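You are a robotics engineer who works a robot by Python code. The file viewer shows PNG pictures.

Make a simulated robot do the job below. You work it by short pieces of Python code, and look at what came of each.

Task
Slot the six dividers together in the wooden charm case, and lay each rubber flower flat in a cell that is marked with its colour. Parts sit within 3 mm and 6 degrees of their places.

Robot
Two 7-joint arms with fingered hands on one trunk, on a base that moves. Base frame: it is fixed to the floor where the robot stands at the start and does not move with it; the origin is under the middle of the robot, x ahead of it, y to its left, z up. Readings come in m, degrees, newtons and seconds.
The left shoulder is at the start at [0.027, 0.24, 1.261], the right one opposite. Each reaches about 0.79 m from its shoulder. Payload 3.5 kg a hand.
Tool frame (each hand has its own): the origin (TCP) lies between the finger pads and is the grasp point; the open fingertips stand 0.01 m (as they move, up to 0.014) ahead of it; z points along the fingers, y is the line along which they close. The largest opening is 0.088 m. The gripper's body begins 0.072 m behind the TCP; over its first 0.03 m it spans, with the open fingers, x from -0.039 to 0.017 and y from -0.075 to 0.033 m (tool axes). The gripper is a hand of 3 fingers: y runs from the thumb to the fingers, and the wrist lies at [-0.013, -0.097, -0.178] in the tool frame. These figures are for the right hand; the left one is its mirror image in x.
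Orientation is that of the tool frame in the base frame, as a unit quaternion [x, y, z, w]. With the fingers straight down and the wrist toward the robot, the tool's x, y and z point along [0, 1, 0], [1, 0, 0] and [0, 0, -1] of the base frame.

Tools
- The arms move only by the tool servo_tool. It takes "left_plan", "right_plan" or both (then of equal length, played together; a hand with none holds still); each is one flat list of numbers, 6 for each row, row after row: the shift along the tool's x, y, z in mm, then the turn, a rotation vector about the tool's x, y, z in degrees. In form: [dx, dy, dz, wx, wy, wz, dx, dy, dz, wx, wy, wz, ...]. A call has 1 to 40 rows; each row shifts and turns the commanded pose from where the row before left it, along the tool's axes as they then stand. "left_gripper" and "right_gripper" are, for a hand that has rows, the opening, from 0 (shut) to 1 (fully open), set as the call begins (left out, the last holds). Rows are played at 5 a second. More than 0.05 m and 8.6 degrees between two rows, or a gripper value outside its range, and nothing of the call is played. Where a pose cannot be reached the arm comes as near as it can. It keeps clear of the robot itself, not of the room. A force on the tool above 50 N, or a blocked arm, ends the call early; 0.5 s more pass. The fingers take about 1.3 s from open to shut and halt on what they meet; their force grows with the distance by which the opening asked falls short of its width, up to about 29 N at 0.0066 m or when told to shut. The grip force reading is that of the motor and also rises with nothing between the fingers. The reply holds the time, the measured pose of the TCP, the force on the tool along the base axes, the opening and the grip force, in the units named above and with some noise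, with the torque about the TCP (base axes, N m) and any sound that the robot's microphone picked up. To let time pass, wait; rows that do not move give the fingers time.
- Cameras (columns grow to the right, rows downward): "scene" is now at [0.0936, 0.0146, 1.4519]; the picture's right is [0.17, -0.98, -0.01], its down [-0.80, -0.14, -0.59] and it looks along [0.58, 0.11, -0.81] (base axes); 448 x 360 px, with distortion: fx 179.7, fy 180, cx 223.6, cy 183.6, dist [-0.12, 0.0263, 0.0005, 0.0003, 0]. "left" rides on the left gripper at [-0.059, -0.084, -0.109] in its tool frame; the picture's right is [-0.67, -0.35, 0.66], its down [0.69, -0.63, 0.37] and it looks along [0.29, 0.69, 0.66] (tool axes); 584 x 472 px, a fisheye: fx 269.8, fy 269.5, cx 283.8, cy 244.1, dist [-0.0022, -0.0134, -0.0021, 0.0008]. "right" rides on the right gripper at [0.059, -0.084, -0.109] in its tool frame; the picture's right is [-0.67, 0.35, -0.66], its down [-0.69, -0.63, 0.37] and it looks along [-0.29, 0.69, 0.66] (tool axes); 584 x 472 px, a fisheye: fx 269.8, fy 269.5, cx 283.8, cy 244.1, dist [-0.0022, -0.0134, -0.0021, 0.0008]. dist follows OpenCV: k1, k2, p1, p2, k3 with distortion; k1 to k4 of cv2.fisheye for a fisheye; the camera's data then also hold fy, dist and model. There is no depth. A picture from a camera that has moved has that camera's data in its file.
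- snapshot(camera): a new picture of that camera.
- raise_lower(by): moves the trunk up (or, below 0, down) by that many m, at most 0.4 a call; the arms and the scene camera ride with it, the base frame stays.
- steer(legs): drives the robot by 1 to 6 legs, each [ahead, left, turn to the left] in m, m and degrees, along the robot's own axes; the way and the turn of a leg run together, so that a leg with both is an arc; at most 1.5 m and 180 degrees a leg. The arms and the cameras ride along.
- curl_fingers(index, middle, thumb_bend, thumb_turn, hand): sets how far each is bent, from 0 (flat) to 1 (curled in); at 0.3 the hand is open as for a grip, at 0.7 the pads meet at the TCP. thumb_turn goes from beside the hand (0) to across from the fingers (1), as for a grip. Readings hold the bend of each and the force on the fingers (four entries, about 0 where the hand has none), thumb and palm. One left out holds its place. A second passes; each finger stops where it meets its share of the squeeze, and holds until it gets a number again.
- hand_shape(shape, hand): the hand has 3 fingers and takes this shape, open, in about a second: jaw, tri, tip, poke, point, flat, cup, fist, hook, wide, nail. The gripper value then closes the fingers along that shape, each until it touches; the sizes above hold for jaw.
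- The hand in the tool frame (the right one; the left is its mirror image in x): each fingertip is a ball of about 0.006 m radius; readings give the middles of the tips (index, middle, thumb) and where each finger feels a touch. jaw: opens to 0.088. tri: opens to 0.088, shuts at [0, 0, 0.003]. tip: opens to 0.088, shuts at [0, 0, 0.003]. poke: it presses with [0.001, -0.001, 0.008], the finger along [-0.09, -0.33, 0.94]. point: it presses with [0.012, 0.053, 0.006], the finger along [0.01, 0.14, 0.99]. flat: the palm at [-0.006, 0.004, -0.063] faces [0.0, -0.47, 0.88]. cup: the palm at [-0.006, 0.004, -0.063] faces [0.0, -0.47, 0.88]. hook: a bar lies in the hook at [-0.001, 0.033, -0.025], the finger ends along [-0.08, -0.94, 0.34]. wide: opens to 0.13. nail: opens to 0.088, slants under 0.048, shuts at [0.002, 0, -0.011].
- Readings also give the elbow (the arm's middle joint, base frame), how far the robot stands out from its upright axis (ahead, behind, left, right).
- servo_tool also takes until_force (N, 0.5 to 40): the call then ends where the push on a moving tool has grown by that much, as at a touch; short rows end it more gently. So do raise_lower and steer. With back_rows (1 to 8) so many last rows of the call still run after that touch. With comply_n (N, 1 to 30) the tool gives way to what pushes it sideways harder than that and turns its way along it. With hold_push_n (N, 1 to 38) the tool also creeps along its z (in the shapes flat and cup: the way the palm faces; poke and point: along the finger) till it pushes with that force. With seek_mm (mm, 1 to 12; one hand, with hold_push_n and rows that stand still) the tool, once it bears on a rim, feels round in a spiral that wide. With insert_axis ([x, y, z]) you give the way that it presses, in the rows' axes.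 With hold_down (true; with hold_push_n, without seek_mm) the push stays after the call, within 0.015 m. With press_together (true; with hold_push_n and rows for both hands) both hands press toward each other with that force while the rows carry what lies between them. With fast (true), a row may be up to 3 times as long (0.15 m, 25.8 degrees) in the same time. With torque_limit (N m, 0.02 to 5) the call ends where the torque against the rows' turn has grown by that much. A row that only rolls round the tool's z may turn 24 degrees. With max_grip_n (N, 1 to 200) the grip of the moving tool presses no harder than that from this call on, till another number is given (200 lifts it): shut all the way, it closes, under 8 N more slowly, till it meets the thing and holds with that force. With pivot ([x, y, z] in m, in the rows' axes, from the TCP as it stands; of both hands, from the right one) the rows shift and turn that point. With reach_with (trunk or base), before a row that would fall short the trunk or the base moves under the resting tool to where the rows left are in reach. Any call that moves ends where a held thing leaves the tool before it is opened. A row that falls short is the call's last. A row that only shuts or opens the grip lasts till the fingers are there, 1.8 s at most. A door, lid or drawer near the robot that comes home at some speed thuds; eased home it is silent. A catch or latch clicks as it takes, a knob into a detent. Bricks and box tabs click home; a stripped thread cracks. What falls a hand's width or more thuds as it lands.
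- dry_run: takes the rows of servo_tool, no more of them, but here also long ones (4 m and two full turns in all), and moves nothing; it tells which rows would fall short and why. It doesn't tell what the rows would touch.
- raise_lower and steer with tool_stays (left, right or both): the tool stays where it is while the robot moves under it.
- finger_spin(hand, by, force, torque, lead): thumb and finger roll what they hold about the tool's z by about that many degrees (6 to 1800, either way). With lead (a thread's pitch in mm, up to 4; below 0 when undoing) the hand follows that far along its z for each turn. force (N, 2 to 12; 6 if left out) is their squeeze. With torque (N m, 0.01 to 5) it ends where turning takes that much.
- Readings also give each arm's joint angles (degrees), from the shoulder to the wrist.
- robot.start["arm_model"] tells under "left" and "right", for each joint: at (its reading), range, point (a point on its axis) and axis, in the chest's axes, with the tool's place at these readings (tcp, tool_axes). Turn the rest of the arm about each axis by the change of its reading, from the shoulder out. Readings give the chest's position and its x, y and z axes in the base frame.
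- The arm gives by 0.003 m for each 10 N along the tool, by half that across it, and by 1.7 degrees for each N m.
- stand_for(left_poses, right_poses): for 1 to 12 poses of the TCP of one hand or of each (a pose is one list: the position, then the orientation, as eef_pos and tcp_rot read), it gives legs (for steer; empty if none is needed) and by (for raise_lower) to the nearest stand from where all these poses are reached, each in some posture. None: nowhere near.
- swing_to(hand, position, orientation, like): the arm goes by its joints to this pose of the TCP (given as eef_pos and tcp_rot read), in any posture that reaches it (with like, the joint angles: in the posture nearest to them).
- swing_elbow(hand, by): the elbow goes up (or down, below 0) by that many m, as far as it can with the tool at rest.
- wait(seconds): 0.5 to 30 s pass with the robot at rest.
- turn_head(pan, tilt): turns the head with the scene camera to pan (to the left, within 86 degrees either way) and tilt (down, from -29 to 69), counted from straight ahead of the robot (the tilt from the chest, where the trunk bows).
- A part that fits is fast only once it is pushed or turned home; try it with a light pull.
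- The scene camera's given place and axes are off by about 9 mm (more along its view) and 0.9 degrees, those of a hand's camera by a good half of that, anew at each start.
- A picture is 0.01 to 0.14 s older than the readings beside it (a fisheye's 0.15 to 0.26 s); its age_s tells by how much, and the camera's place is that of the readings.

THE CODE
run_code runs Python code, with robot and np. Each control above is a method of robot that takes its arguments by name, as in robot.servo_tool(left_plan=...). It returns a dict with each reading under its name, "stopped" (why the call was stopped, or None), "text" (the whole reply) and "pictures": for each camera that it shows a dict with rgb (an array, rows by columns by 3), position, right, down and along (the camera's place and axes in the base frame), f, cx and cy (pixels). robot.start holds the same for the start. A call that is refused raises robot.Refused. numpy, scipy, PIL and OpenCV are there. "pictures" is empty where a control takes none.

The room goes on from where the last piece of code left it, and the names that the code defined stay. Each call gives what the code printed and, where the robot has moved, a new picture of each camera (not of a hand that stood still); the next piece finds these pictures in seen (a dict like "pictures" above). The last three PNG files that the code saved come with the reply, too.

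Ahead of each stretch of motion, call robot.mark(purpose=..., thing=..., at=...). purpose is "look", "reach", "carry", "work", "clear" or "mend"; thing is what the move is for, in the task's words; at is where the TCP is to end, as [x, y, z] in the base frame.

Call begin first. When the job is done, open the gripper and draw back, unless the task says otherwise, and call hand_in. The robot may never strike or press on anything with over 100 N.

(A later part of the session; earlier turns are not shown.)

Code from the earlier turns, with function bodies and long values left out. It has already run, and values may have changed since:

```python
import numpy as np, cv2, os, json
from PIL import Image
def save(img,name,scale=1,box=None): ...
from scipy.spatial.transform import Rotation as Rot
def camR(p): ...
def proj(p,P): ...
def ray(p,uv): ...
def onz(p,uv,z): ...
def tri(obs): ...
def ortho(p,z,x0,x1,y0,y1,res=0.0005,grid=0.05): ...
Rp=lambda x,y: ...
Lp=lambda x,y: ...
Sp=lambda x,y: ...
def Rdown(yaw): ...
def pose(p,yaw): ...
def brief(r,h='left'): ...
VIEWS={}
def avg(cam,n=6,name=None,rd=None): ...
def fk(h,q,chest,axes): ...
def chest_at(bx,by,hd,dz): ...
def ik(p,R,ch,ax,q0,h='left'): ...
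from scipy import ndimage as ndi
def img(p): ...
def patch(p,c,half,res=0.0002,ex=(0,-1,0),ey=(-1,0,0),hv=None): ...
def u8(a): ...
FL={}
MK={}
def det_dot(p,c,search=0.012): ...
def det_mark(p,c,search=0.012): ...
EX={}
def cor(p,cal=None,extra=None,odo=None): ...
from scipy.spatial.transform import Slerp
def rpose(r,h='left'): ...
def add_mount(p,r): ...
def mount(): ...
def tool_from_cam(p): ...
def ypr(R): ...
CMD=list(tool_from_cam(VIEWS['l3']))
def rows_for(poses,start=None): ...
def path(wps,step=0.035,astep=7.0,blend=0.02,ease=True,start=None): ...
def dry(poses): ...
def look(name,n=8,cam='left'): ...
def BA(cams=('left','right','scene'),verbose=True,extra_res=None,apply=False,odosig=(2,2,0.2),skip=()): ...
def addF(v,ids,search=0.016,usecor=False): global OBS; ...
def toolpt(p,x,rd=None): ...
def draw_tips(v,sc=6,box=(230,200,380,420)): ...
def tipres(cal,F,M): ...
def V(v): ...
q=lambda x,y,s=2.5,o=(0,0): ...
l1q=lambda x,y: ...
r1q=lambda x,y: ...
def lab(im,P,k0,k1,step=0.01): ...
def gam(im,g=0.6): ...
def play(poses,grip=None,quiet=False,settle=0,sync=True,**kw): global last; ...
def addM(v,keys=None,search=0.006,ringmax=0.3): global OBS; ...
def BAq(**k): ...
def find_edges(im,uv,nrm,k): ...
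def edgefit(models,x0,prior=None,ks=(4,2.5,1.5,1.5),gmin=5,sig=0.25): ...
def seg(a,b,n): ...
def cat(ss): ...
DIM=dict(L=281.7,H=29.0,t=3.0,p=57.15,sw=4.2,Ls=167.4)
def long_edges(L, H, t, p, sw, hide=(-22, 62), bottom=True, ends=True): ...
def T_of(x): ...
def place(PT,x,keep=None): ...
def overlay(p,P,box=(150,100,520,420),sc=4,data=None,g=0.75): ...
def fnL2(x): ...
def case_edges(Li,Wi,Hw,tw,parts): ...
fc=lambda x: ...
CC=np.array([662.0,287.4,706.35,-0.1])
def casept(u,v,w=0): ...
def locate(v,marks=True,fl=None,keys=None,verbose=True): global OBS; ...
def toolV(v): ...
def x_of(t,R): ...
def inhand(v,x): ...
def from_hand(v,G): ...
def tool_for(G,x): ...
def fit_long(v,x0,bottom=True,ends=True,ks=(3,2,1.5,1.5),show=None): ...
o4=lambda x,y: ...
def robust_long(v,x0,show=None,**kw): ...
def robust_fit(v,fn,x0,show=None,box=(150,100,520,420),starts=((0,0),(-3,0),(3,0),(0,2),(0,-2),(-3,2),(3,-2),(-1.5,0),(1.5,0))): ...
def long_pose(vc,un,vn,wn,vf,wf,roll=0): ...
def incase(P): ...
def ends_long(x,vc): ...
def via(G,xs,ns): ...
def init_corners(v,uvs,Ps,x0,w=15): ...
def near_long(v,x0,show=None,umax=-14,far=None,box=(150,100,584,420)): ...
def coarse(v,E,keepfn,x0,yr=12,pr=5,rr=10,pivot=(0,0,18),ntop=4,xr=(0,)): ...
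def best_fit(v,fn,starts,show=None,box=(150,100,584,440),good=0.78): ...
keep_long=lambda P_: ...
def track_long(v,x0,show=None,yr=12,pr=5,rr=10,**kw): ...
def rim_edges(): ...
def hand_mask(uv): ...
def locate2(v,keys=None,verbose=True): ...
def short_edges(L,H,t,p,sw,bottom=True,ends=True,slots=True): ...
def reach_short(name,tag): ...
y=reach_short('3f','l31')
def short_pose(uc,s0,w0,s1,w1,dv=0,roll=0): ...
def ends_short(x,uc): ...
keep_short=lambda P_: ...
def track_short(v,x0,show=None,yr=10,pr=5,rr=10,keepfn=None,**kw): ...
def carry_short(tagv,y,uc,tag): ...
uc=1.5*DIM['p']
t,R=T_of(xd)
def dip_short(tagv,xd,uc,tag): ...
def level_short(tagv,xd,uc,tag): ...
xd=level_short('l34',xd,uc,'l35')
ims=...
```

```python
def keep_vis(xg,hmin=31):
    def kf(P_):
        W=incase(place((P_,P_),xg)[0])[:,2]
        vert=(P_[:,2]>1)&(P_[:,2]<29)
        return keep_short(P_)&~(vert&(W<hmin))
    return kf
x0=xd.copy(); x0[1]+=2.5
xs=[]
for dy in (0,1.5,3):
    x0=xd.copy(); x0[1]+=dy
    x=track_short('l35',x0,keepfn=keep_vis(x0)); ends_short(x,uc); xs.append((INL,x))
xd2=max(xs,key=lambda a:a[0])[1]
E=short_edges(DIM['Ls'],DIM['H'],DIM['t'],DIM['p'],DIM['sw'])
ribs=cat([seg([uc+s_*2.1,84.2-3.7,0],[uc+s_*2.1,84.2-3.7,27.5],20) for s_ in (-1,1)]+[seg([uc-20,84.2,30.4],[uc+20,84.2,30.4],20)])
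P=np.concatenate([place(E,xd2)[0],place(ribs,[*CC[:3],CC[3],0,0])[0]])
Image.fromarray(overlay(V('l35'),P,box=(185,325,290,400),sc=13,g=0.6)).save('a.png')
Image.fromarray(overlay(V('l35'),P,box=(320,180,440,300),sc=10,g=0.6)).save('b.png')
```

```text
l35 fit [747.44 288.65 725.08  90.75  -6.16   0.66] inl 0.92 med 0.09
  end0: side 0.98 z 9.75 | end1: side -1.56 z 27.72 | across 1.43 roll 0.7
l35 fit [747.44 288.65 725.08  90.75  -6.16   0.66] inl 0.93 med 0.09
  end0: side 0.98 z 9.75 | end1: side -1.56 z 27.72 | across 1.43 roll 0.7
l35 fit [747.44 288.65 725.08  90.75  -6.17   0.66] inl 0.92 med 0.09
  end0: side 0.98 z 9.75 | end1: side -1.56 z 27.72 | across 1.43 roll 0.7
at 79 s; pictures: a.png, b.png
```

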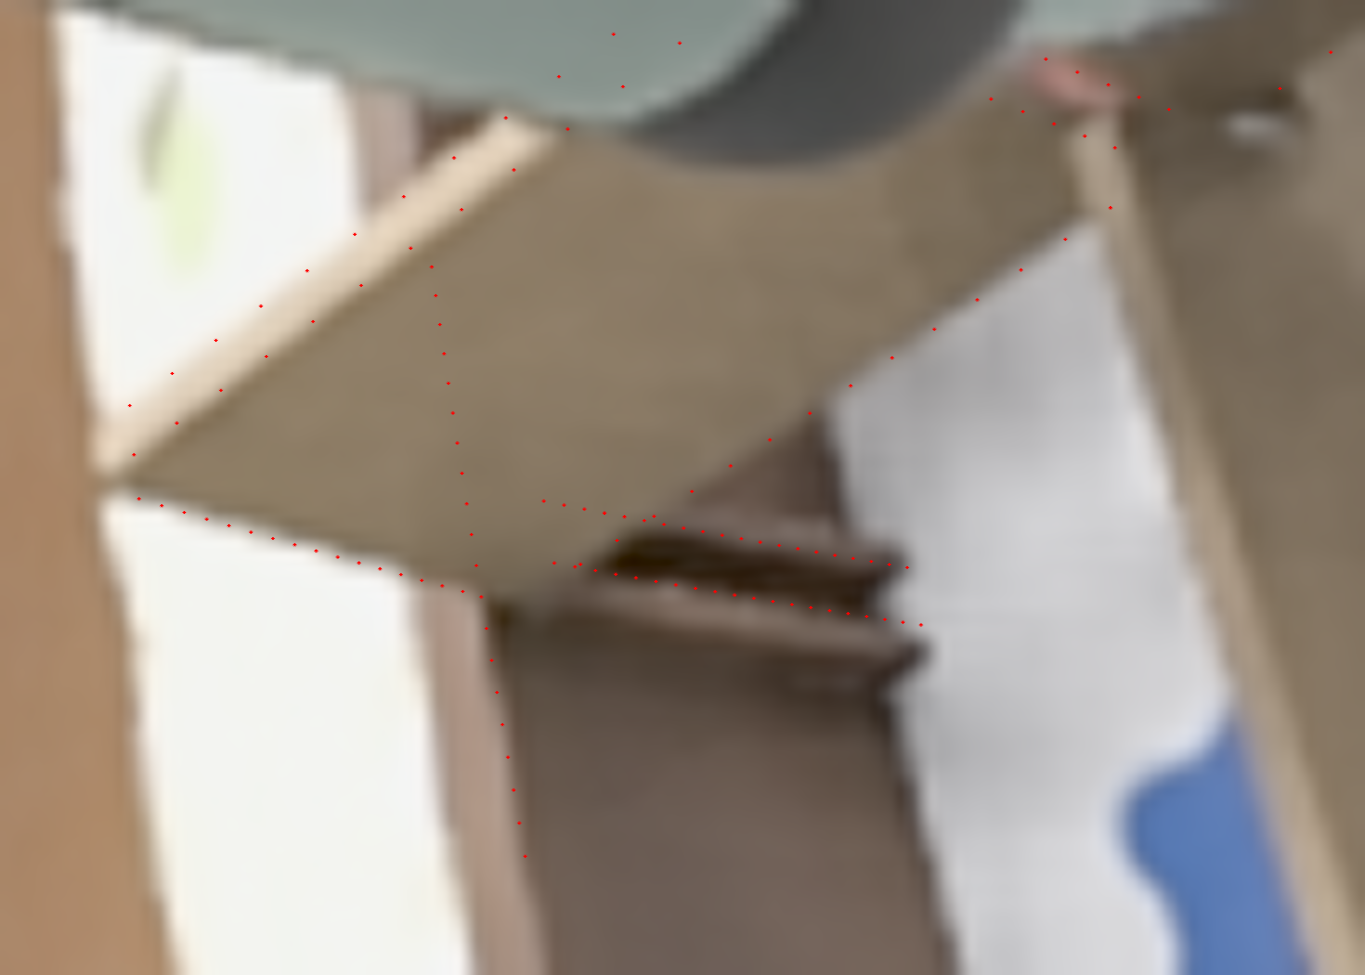

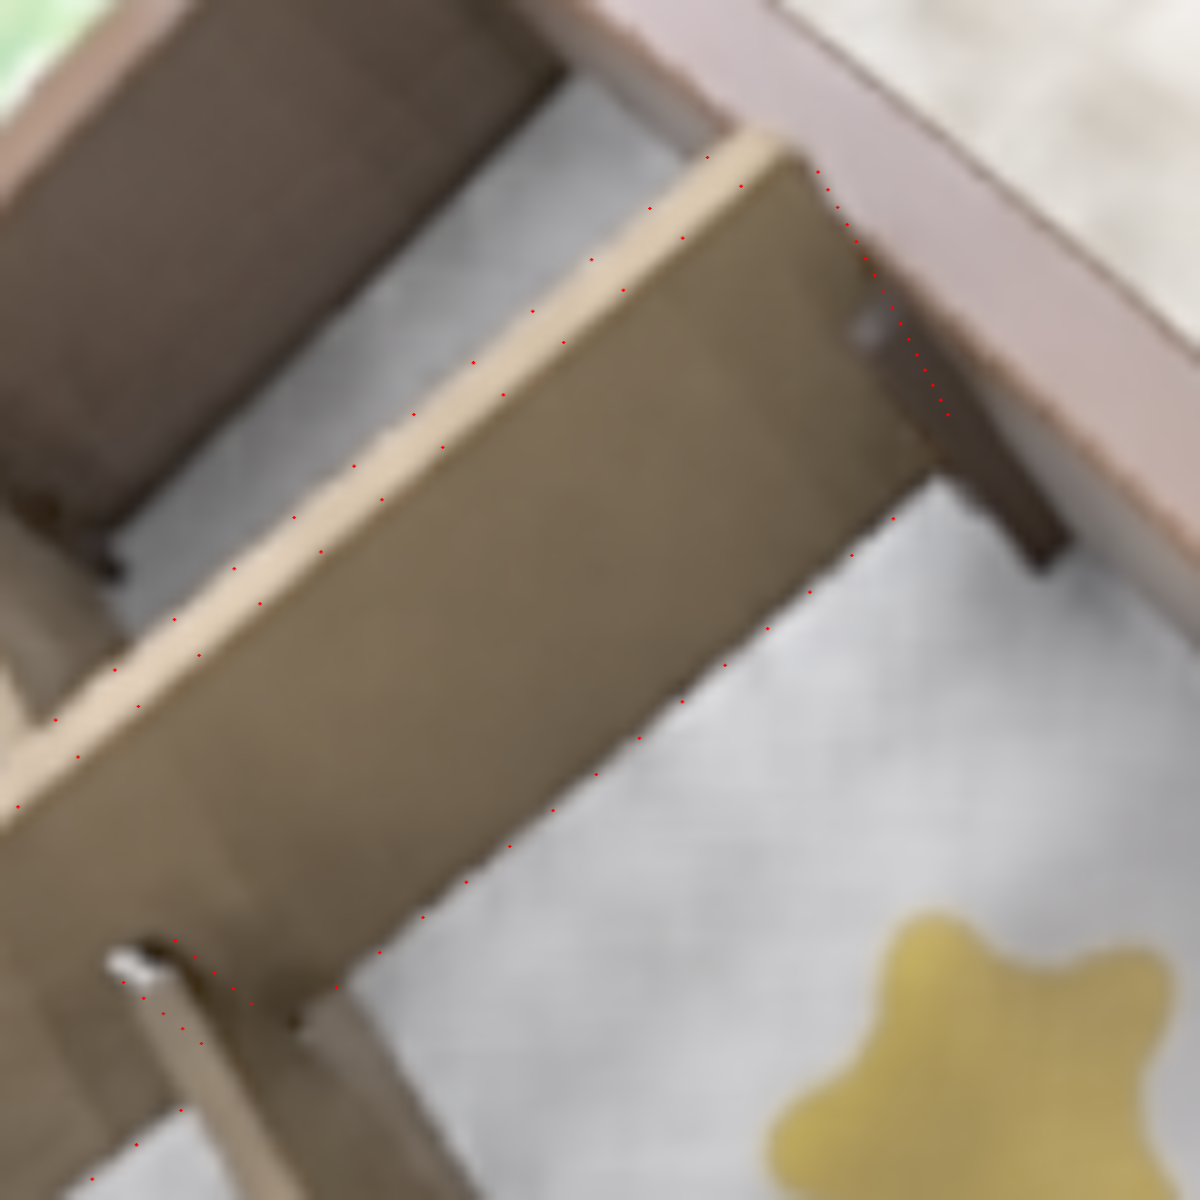

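```python
def track_short2(v,x0,show=None):
    x=track_short(v,x0,None,keepfn=keep_vis(x0))
    return track_short(v,x,show,keepfn=keep_vis(x)) if show else x
xd=xd2; G=inhand('l35',xd); CMD[:]=toolV('l35')
pl=via(G,[short_pose(uc,0.6,15,0.3,29.5,1.0),short_pose(uc,0.6,16,0.6,24.5,0.6),short_pose(uc,0.6,16,2.6,23,0.5),short_pose(uc,0.4,15,0.4,18.5,0.3)],[2,2,1,2])
r=play(pl,settle=2); print(r['left_fingertips'],r['left_finger forces'],r['left_torque'])
look('l36',12); locate2('l36'); xd=track_short2('l36',from_hand('l36',G),'a.png'); ends_short(xd,uc); print(x_of(*inhand('l36',xd)).round(2))
```

```text
t 81.0 act [747.  289.1 747.6] [ 1.27 -6.28 -3.63] err [0.3 2.2 2.5] rd-act [-0.5  0.2 -0.3] F [1.2, -0.9, 3.5] w 0.0 g 16.2 stop None
[[-0.005, 0.0045, 0.0025], [0.0096, 0.0043, 0.0026], [0.0004, -0.0055, 0.0015]] [8.1, 7.1, 0.0, 0.1, 14.5, 0.1] [0.07, 0.01, 0.0]
l36 marks 2 extra [-0.95 -2.33 -1.27 -0.13  0.13 -0.13] -> [-1.23 -2.47 -1.06  0.06 -0.06 -0.06] med 0.37
l36 fit [747.46 288.89 725.05  90.42  -5.98  -0.64] inl 0.94 med 0.11
l36 fit [747.52 288.92 724.97  90.5   -6.07  -0.6 ] inl 0.96 med 0.12
  end0: side 0.69 z 9.77 | end1: side -1.11 z 27.48 | across 1.69 roll -0.6
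[   3.55   -0.76   21.57    1.38    9.53 -174.12]
at 81 s; pictures: scene, left, a.png
```

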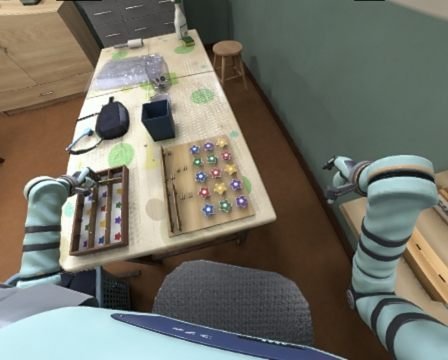

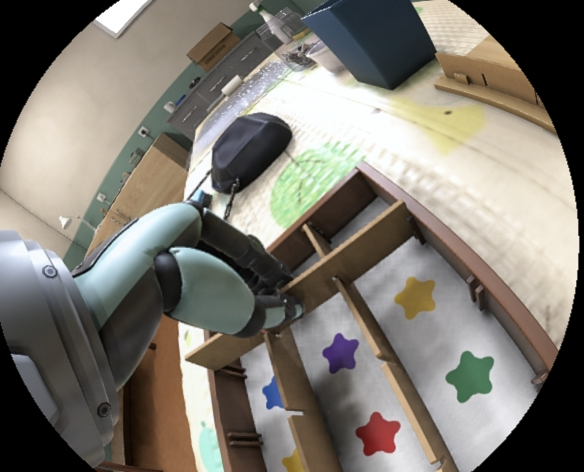

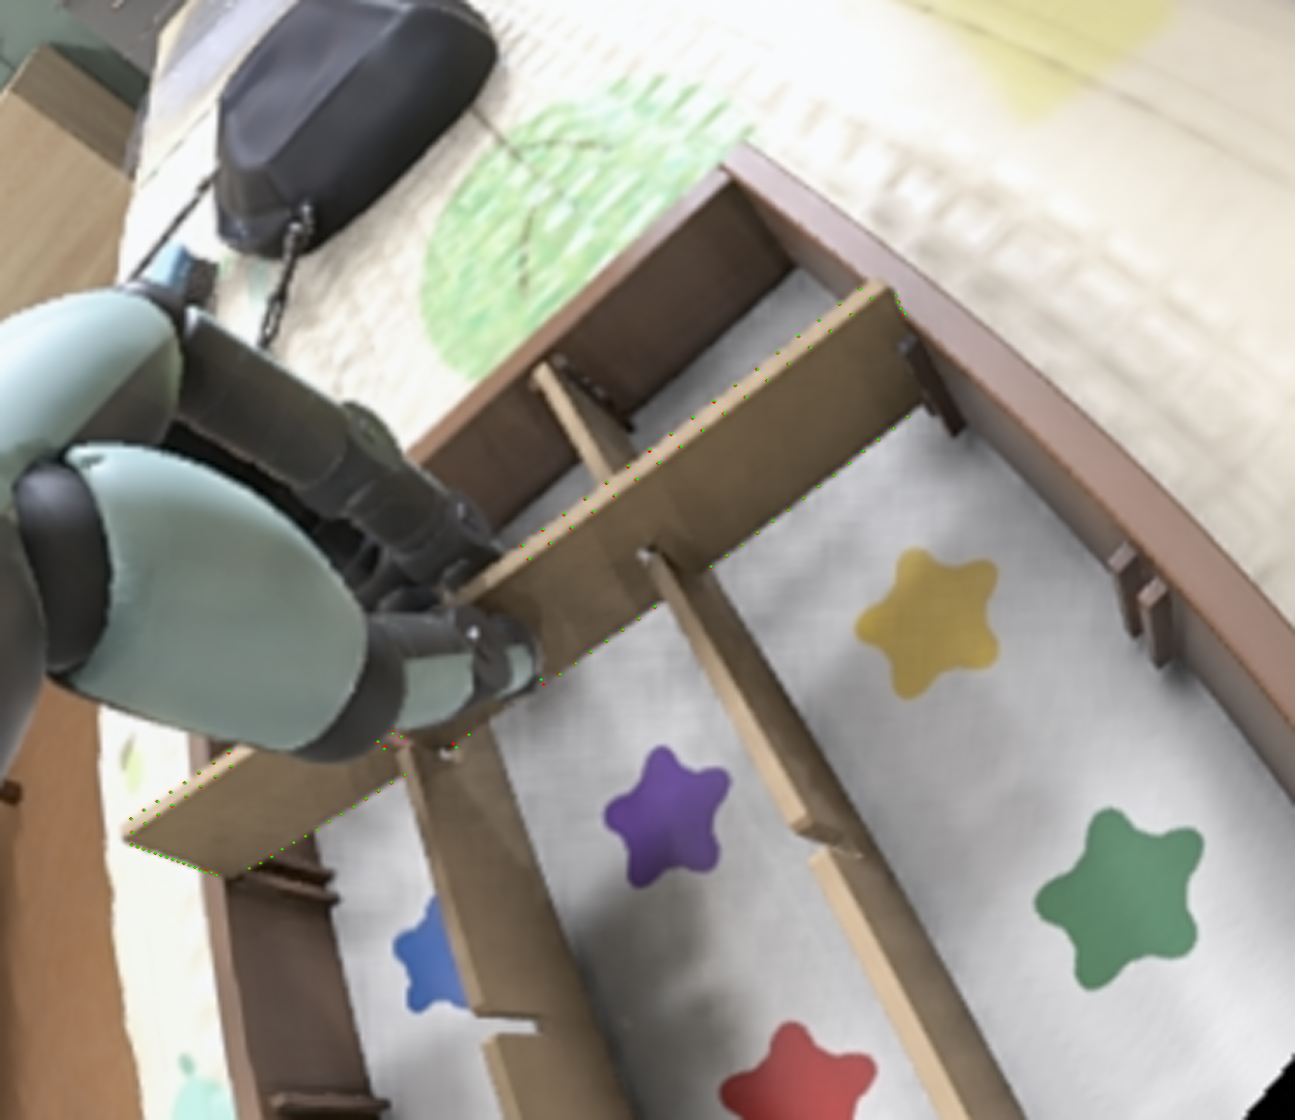

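```python
G=inhand('l36',xd); CMD[:]=toolV('l36')
pl=via(G,[short_pose(uc,0.5,16,-0.3,29.5,1.0),short_pose(uc,0.5,21,0.6,29.5,0.3)],[2,2])
r=play(pl,settle=2); print(r['left_fingertips'],r['left_finger forces'],r['left_torque'])
look('l37',12); locate2('l37'); xd=track_short2('l37',from_hand('l37',G),'a.png'); ends_short(xd,uc); print(x_of(*inhand('l37',xd)).round(2))
```

```text
t 82.3 act [749.  289.  750.6] [ 0.93 -5.81 -6.62] err [ 2.1  2.5 -2.8] rd-act [-1.1 -0.   0.4] F [-0.8, 0.9, -0.2] w 0.0 g 16.1 stop None
[[-0.005, 0.0045, 0.0025], [0.0096, 0.0043, 0.0026], [0.0004, -0.0055, 0.0015]] [8.5, 5.7, 0.0, 0.0, 14.2, 0.0] [0.02, -0.02, -0.01]
l37 marks 2 extra [-1.69 -1.78 -0.06 -0.12  0.11 -0.16] -> [-1.33 -1.81 -0.    0.01  0.15 -0.11] med 0.25
l37 fit [748.74 286.77 728.04  90.11   1.26   1.07] inl 0.87 med 0.13
l37 fit [748.73 286.76 728.04  90.14   1.23   1.09] inl 0.89 med 0.13
  end0: side 1.39 z 23.49 | end1: side 0.63 z 19.90 | across -0.46 roll 1.1
[   2.26   -0.9    22.19    0.56    5.32 -173.19]
at 82 s; pictures: scene, left, a.png
```

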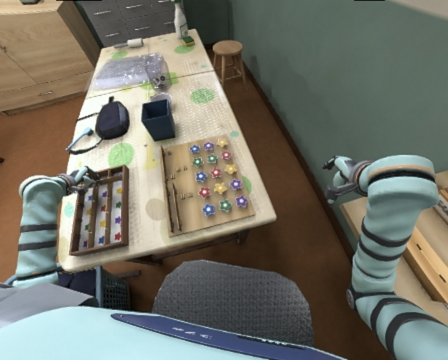

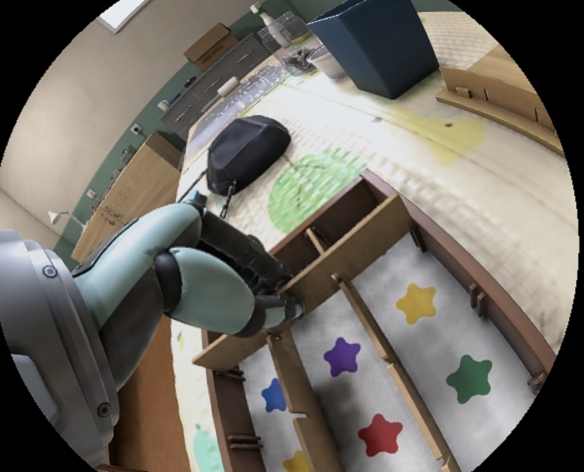

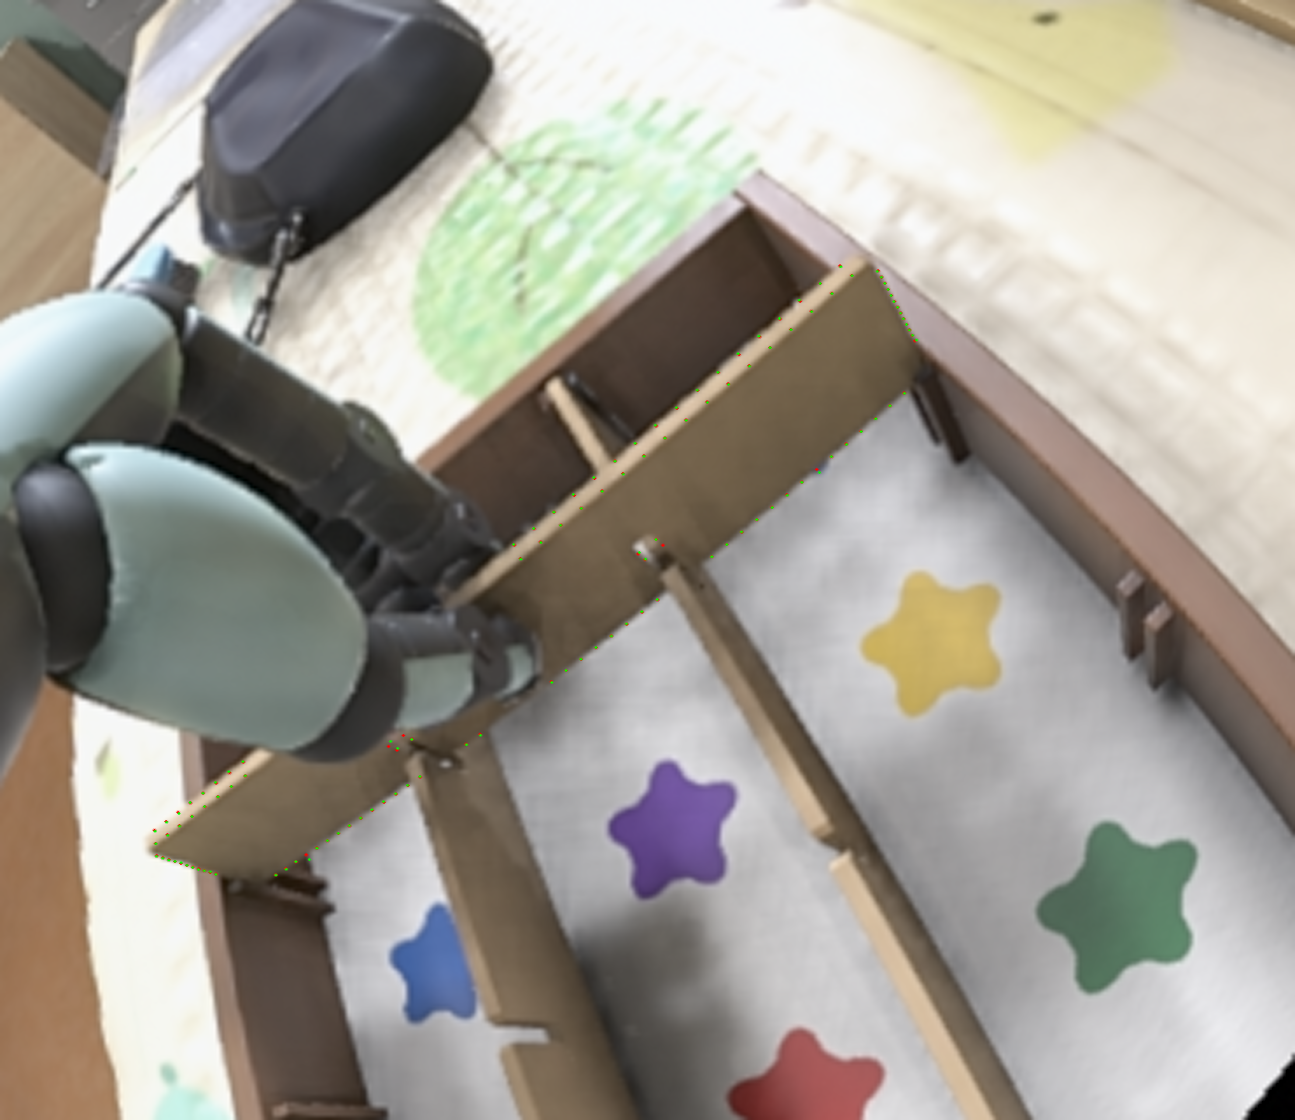

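```python
def seat_short(tagv,xd,uc,tag,s=0.4):
    G=inhand(tagv,xd); CMD[:]=toolV(tagv)
    pl=via(G,[short_pose(uc,s,15,s,15,0),short_pose(uc,s,3,s,3,0),short_pose(uc,s,-2,s,-2,0)],[2,3,2])
    r=play(pl,settle=1,until_force=6); print(r['left_fingertips'],r['left_finger forces'],r['left_torque'])
    look(tag,10); locate2(tag); xd=track_short2(tag,from_hand(tag,G),'a.png'); ends_short(xd,uc)
    return xd
xd=seat_short('l37',xd,uc,'l38')
```

```text
t 84.2 act [746.3 288.  728.4] [ 0.21 -6.55 -5.65] err [-0.1  0.9  1.8] rd-act [ 0.1  0.  -0.2] F [0.6, -0.2, -0.6] w 0.0 g 15.8 stop None
[[-0.005, 0.0045, 0.0025], [0.0092, 0.0058, 0.0026], [0.0004, -0.0055, 0.0015]] [8.5, 6.3, 0.0, 0.0, 14.2, 0.0] [0.03, -0.01, 0.01]
l38 marks 2 extra [-0.47 -1.32  0.16 -0.08  0.03  0.06] -> [-0.24 -1.4   0.3   0.08  0.02  0.16] med 0.27
l38 fit [742.25 307.05 712.33  88.19   2.16  -0.7 ] inl 0.55 med 0.11
l38 fit [742.44 236.99 712.87  89.61   0.77  -1.02] inl 0.64 med 0.12
l38 fit [746.22 235.38 709.37  86.85   4.87  -1.32] inl 0.34 med 0.14
l38 fit [759.2  213.99 681.88  82.     8.46  44.74] inl 0.33 med 0.13
  end0: side 0.28 z -12.17 | end1: side 22.97 z -36.77 | across -73.21 roll 44.7
at 84 s; pictures: scene, left, a.png
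```

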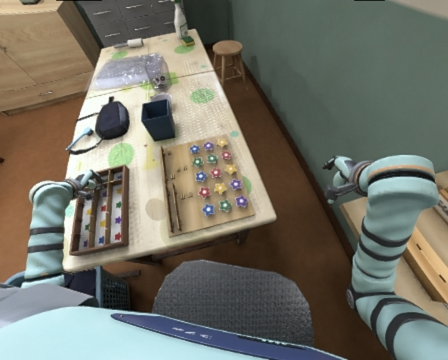

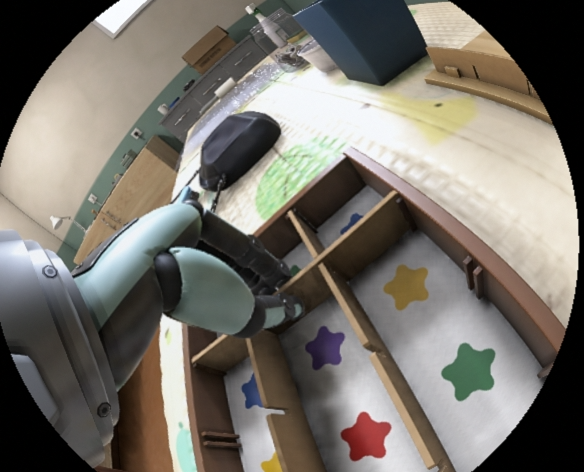

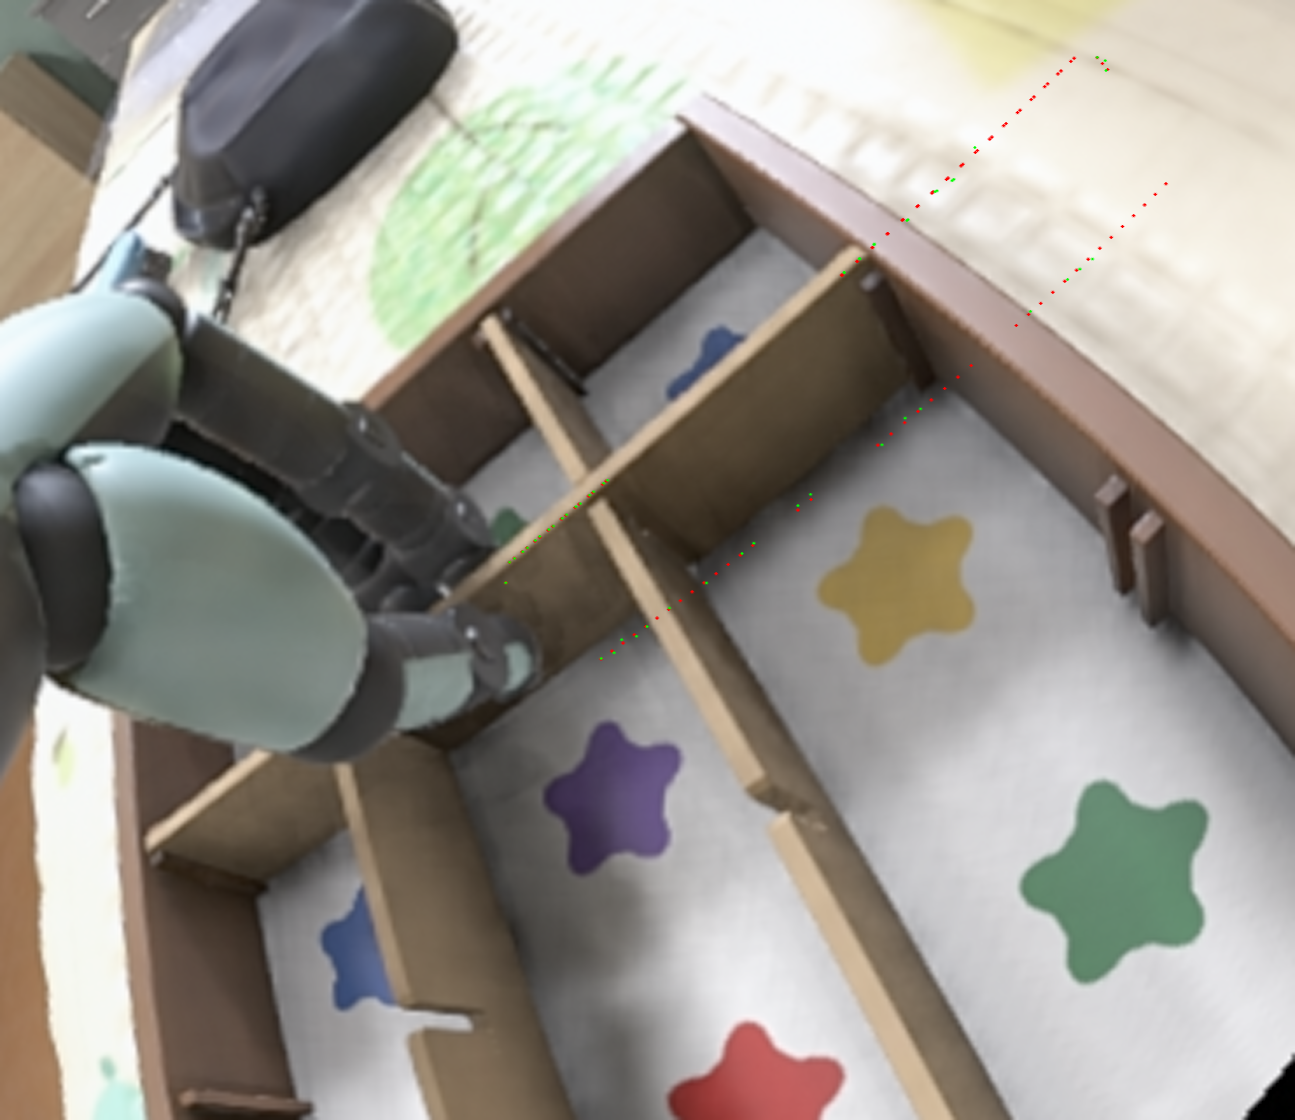

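```python
def fit_seated(v,uc):
    E=short_edges(DIM['Ls'],DIM['H'],DIM['t'],DIM['p'],DIM['sw'],ends=False,slots=False); x0=np.array(short_pose(uc,0.3,0,0.3,0,0))
    keep=~hand_mask(proj(V(v),place(E,x0)[0])); fn=lambda x:place(E,x,keep)
    x,sd,m,data=edgefit([(V(v),fn)],x0,prior=lambda x:(x-x0)/[0.6,0.05,5,0.3,3,1.5],ks=(4,2.5,1.5)); ends_short(x,uc); return x
fit_seated('l38',uc)
def press_release(tagv,what,grip=0.135,press=True):
    p0,R0=toolV(tagv); CMD[:]=[p0,R0]
    if press:
        r=play([(p0-[0,0,0.0015],R0),(p0-[0,0,0.003],R0)],until_force=4)
    p0,R0=CMD
    robot.mark(purpose="clear",thing=what,at=[float(round(a,4)) for a in p0+[0,0,0.022]])
    r=play([(p0+[0,0,0.0005],R0),(p0+[0,0,0.002],R0),(p0+[0,0,0.009],R0),(p0+[0,0,0.022],R0)],grip=grip,sync=False)
press_release('l38','short divider')
look('l39',6); locate2('l39'); fit_seated('l39',uc)
save(VIEWS['l39']['rgb'],'l.png',2)
```

```text
end0: side -2.01 z 3.99 | end1: side -2.34 z 2.20 | across -0.01 roll -0.3
t 85.3 act [747.8 289.4 728.3] [ 0.21 -6.63 -5.6 ] err [1.9 2.4 2.5] rd-act [-0.8 -0.3 -0.5] F [1.6, -0.2, 0.3] w 0.0 g 15.6 stop stopped in row 2 (left hand): the force on the tool changed by as much as was asked; the commanded pose now lies on the row's line, as far along as the tool got
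    ["stopped in row 2 (left hand): the force on the tool changed by as much as was asked; the commanded pose now lies on the row's line, as far along as the tool got"]
t 87.3 act [748.1 289.1 749.1] [ 0.34 -6.6  -5.56] err [ 0.3 -0.3 -1.1] rd-act [-1.5 -1.3  0.1] F [0.1, 0.5, -0.6] w 0.0111 g 0.2 stop None
no landmarks
l39 marks 0 extra [0. 0. 0. 0. 0. 0.] -> [ 0.35  0.58  0.07  0.14 -0.04  0.12] med 0.17
  end0: side 0.11 z 2.27 | end1: side 0.48 z 0.43 | across -0.00 roll -0.8
at 87 s; pictures: scene, left, l.png
```

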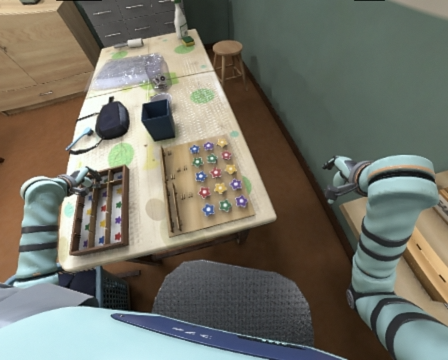

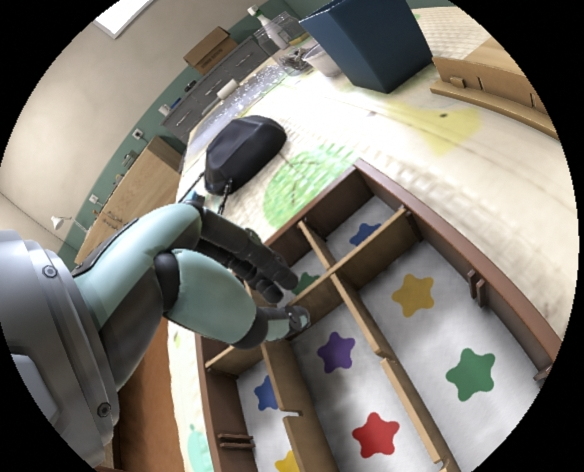

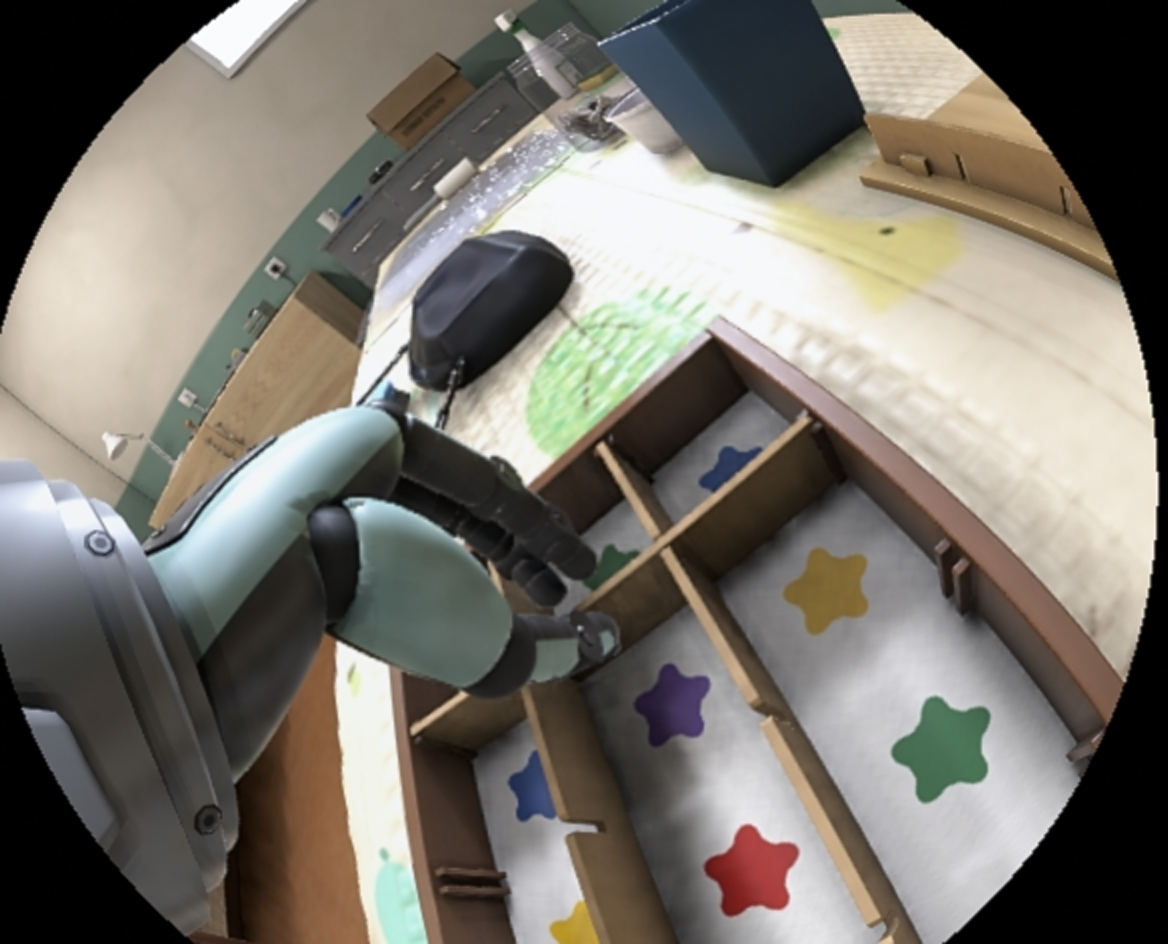

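```python
# outline of a mark from the clean view l7
def outline(p,c,rmin,rmax,n=180,chan=None):
    th=np.arange(n)*2*np.pi/n; rs=np.arange(rmin,rmax,0.00005)
    P=np.asarray(c)+rs[None,:,None]*np.stack([np.cos(th),np.sin(th),0*th],1)[:,None,:]
    uv=proj(p,P.reshape(-1,3)).reshape(n,len(rs),2).astype(np.float32)
    pr=cv2.remap(img(p),uv[...,0],uv[...,1],cv2.INTER_CUBIC)
    g=np.linalg.norm(ndi.gaussian_filter1d(pr,5,axis=1,order=1),axis=2)
    return th,rs[g.argmax(1)],pr,rs
rr=[outline(V('l7'),MK[k],0.007,0.016)[1] for k in [(0,0),(0,1),(1,0),(1,1),(2,0),(2,1)]]
th=np.arange(180)*2*np.pi/180; rm=np.median(rr,0)*1e3
F=np.fft.rfft(rm)/180; print(F[0].real,[(k,round(2*abs(F[k]),2),round(-np.degrees(np.angle(F[k]))/k,1)) for k in (1,2,5,10,15,20)])
MARKF={k:F[k] for k in (0,5,10,15)}
def star(Fd,n=40,rot=0,scale=1):
    t=np.arange(n)*2*np.pi/n+0.03
    r=Fd[0].real+sum(2*(Fd[k]*np.exp(1j*k*t)).real for k in Fd if k); dr=sum(2*(1j*k*Fd[k]*np.exp(1j*k*t)).real for k in Fd if k)
    a=t+np.radians(rot); P=np.stack([r*np.cos(a),r*np.sin(a),0*t],1)*scale; T=np.stack([dr*np.cos(a)-r*np.sin(a),dr*np.sin(a)+r*np.cos(a),0*t],1)
    return P,T/np.linalg.norm(T,axis=1)[:,None]
PLACED_SHORT=[1.5*DIM['p']]; COVERED=set()
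def visible_floor(p,P):
    """floor-level points not hidden by walls, dividers or the hand"""
    c=incase(np.asarray(p['position']))[0]; Q=incase(P); ok=np.ones(len(Q),bool)
    pl=[(1,s*DIM['p']/2) for s in (-1,1)]+[(1,-85.8),(1,85.8),(0,-142.8),(0,142.8)]+[(0,u) for u in PLACED_SHORT]
    for ax,val in pl:
        for e in (-2,2):
            t=(val+e-Q[:,ax])/(c[ax]-Q[:,ax]+1e-9); z=Q[:,2]+t*(c[2]-Q[:,2]); ok&=~((t>0)&(t<1)&(z<31.5))
    uv=proj(p,P); return ok&~hand_mask(uv)&(np.hypot(uv[:,0]-283.8,uv[:,1]-244.1)<286)&(uv[:,1]<467)
def locate2(v,verbose=True,sp=1.3):
    Ps,Ts=star(MARKF); PP=np.concatenate([Ps*1e-3+MK[k] for k in MK if k not in COVERED] or [np.zeros((0,3))]); TT=np.tile(Ts,(len(PP)//len(Ps),1))
    keep=visible_floor(cor(VIEWS[v]),PP) if len(PP) else np.zeros(0,bool); PP,TT=PP[keep],TT[keep]
    P,Tn=place(rim_edges(),[CC[0],CC[1],CC[2],CC[3],0,0]); keep=~hand_mask(proj(cor(VIEWS[v]),P)); P,Tn=P[keep],Tn[keep]
    pf=lambda e:cor(VIEWS[v],extra=e); pr=lambda e:e/np.array([sp]*3+[.2]*3)
    ms=[(pf,lambda e:(P,Tn))]+([(pf,lambda e:(PP,TT))] if len(PP)>10 else [])
    e=np.zeros(6)
    if len(PP)>40: e=edgefit(ms[1:],e,prior=pr,ks=(6,4,2.5),sig=0.5,gmin=8)[0]
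    e,sd,m,data=edgefit(ms,e,prior=pr,ks=(5,3,1.5,1.5) if len(PP)<=40 else (2,1.5),sig=0.4,gmin=8)
    EX[v]=e
    if verbose: print(v,'markpts',len(PP),'extra',e.round(2),'med %.2f'%m)
for v in ('l7','l8','l12','l16','l20','l24','l29'): 
    PLACED_SHORT[:]=[]; locate2(v)
for v in ('l33','l34','l35','l36','l37'): locate2(v)
PLACED_SHORT[:]=[uc]
for v in ('l38','l39'): locate2(v); fit_seated(v,uc)
save(gam(img(VIEWS['l39']),0.7),'a.png',8,(280,195,440,320))
save(gam(img(VIEWS['l39']),0.7),'b.png',10,(190,330,300,400))
```

```text
11.530694444444418 [(1, np.float64(0.05), np.float64(-86.5)), (2, np.float64(0.04), np.float64(-0.9)), (5, np.float64(2.23), np.float64(-18.1)), (10, np.float64(0.2), np.float64(17.7)), (15, np.float64(0.15), np.float64(-6.3)), (20, np.float64(0.03), np.float64(0.1))]
l7 markpts 496 extra [ 0.12 -0.02  0.66 -0.11 -0.05 -0.05] med 0.09
l8 markpts 456 extra [ 0.34 -0.13  0.89 -0.12 -0.05 -0.08] med 0.10
l12 markpts 410 extra [-0.74 -0.16  0.44 -0.12 -0.18 -0.18] med 0.09
l16 markpts 267 extra [-0.2   1.41  0.11 -0.18  0.16 -0.23] med 0.11
l20 markpts 409 extra [ 0.39  0.88 -0.29 -0.44 -0.01 -0.31] med 0.13
l24 markpts 155 extra [-0.2   0.46  0.16 -0.31  0.12 -0.23] med 0.15
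l29 markpts 65 extra [-0.67  1.4  -0.6  -0.18  0.05 -0.13] med 0.25
l33 markpts 290 extra [-0.5  -2.24 -0.59  0.15  0.03  0.04] med 0.14
l34 markpts 270 extra [-1.31 -3.33 -0.19  0.18 -0.04 -0.08] med 0.15
l35 markpts 267 extra [-0.09 -3.09 -0.45  0.21  0.13  0.  ] med 0.14
l36 markpts 265 extra [-1.76 -3.62 -1.65  0.42 -0.21 -0.06] med 0.14
l37 markpts 275 extra [-1.78 -2.42 -0.15  0.17  0.08 -0.11] med 0.15
l38 markpts 202 extra [-0.67 -2.06  0.04  0.25 -0.06  0.17] med 0.16
  end0: side -2.31 z 3.82 | end1: side -2.42 z 2.30 | across -0.01 roll -0.4
l39 markpts 228 extra [-17.11 -13.19 -15.11   4.58  -6.47   0.57] med 0.45
  end0: side -0.11 z -2.39 | end1: side 0.42 z 1.31 | across -0.00 roll 7.2
at 87 s; pictures: a.png, b.png
```

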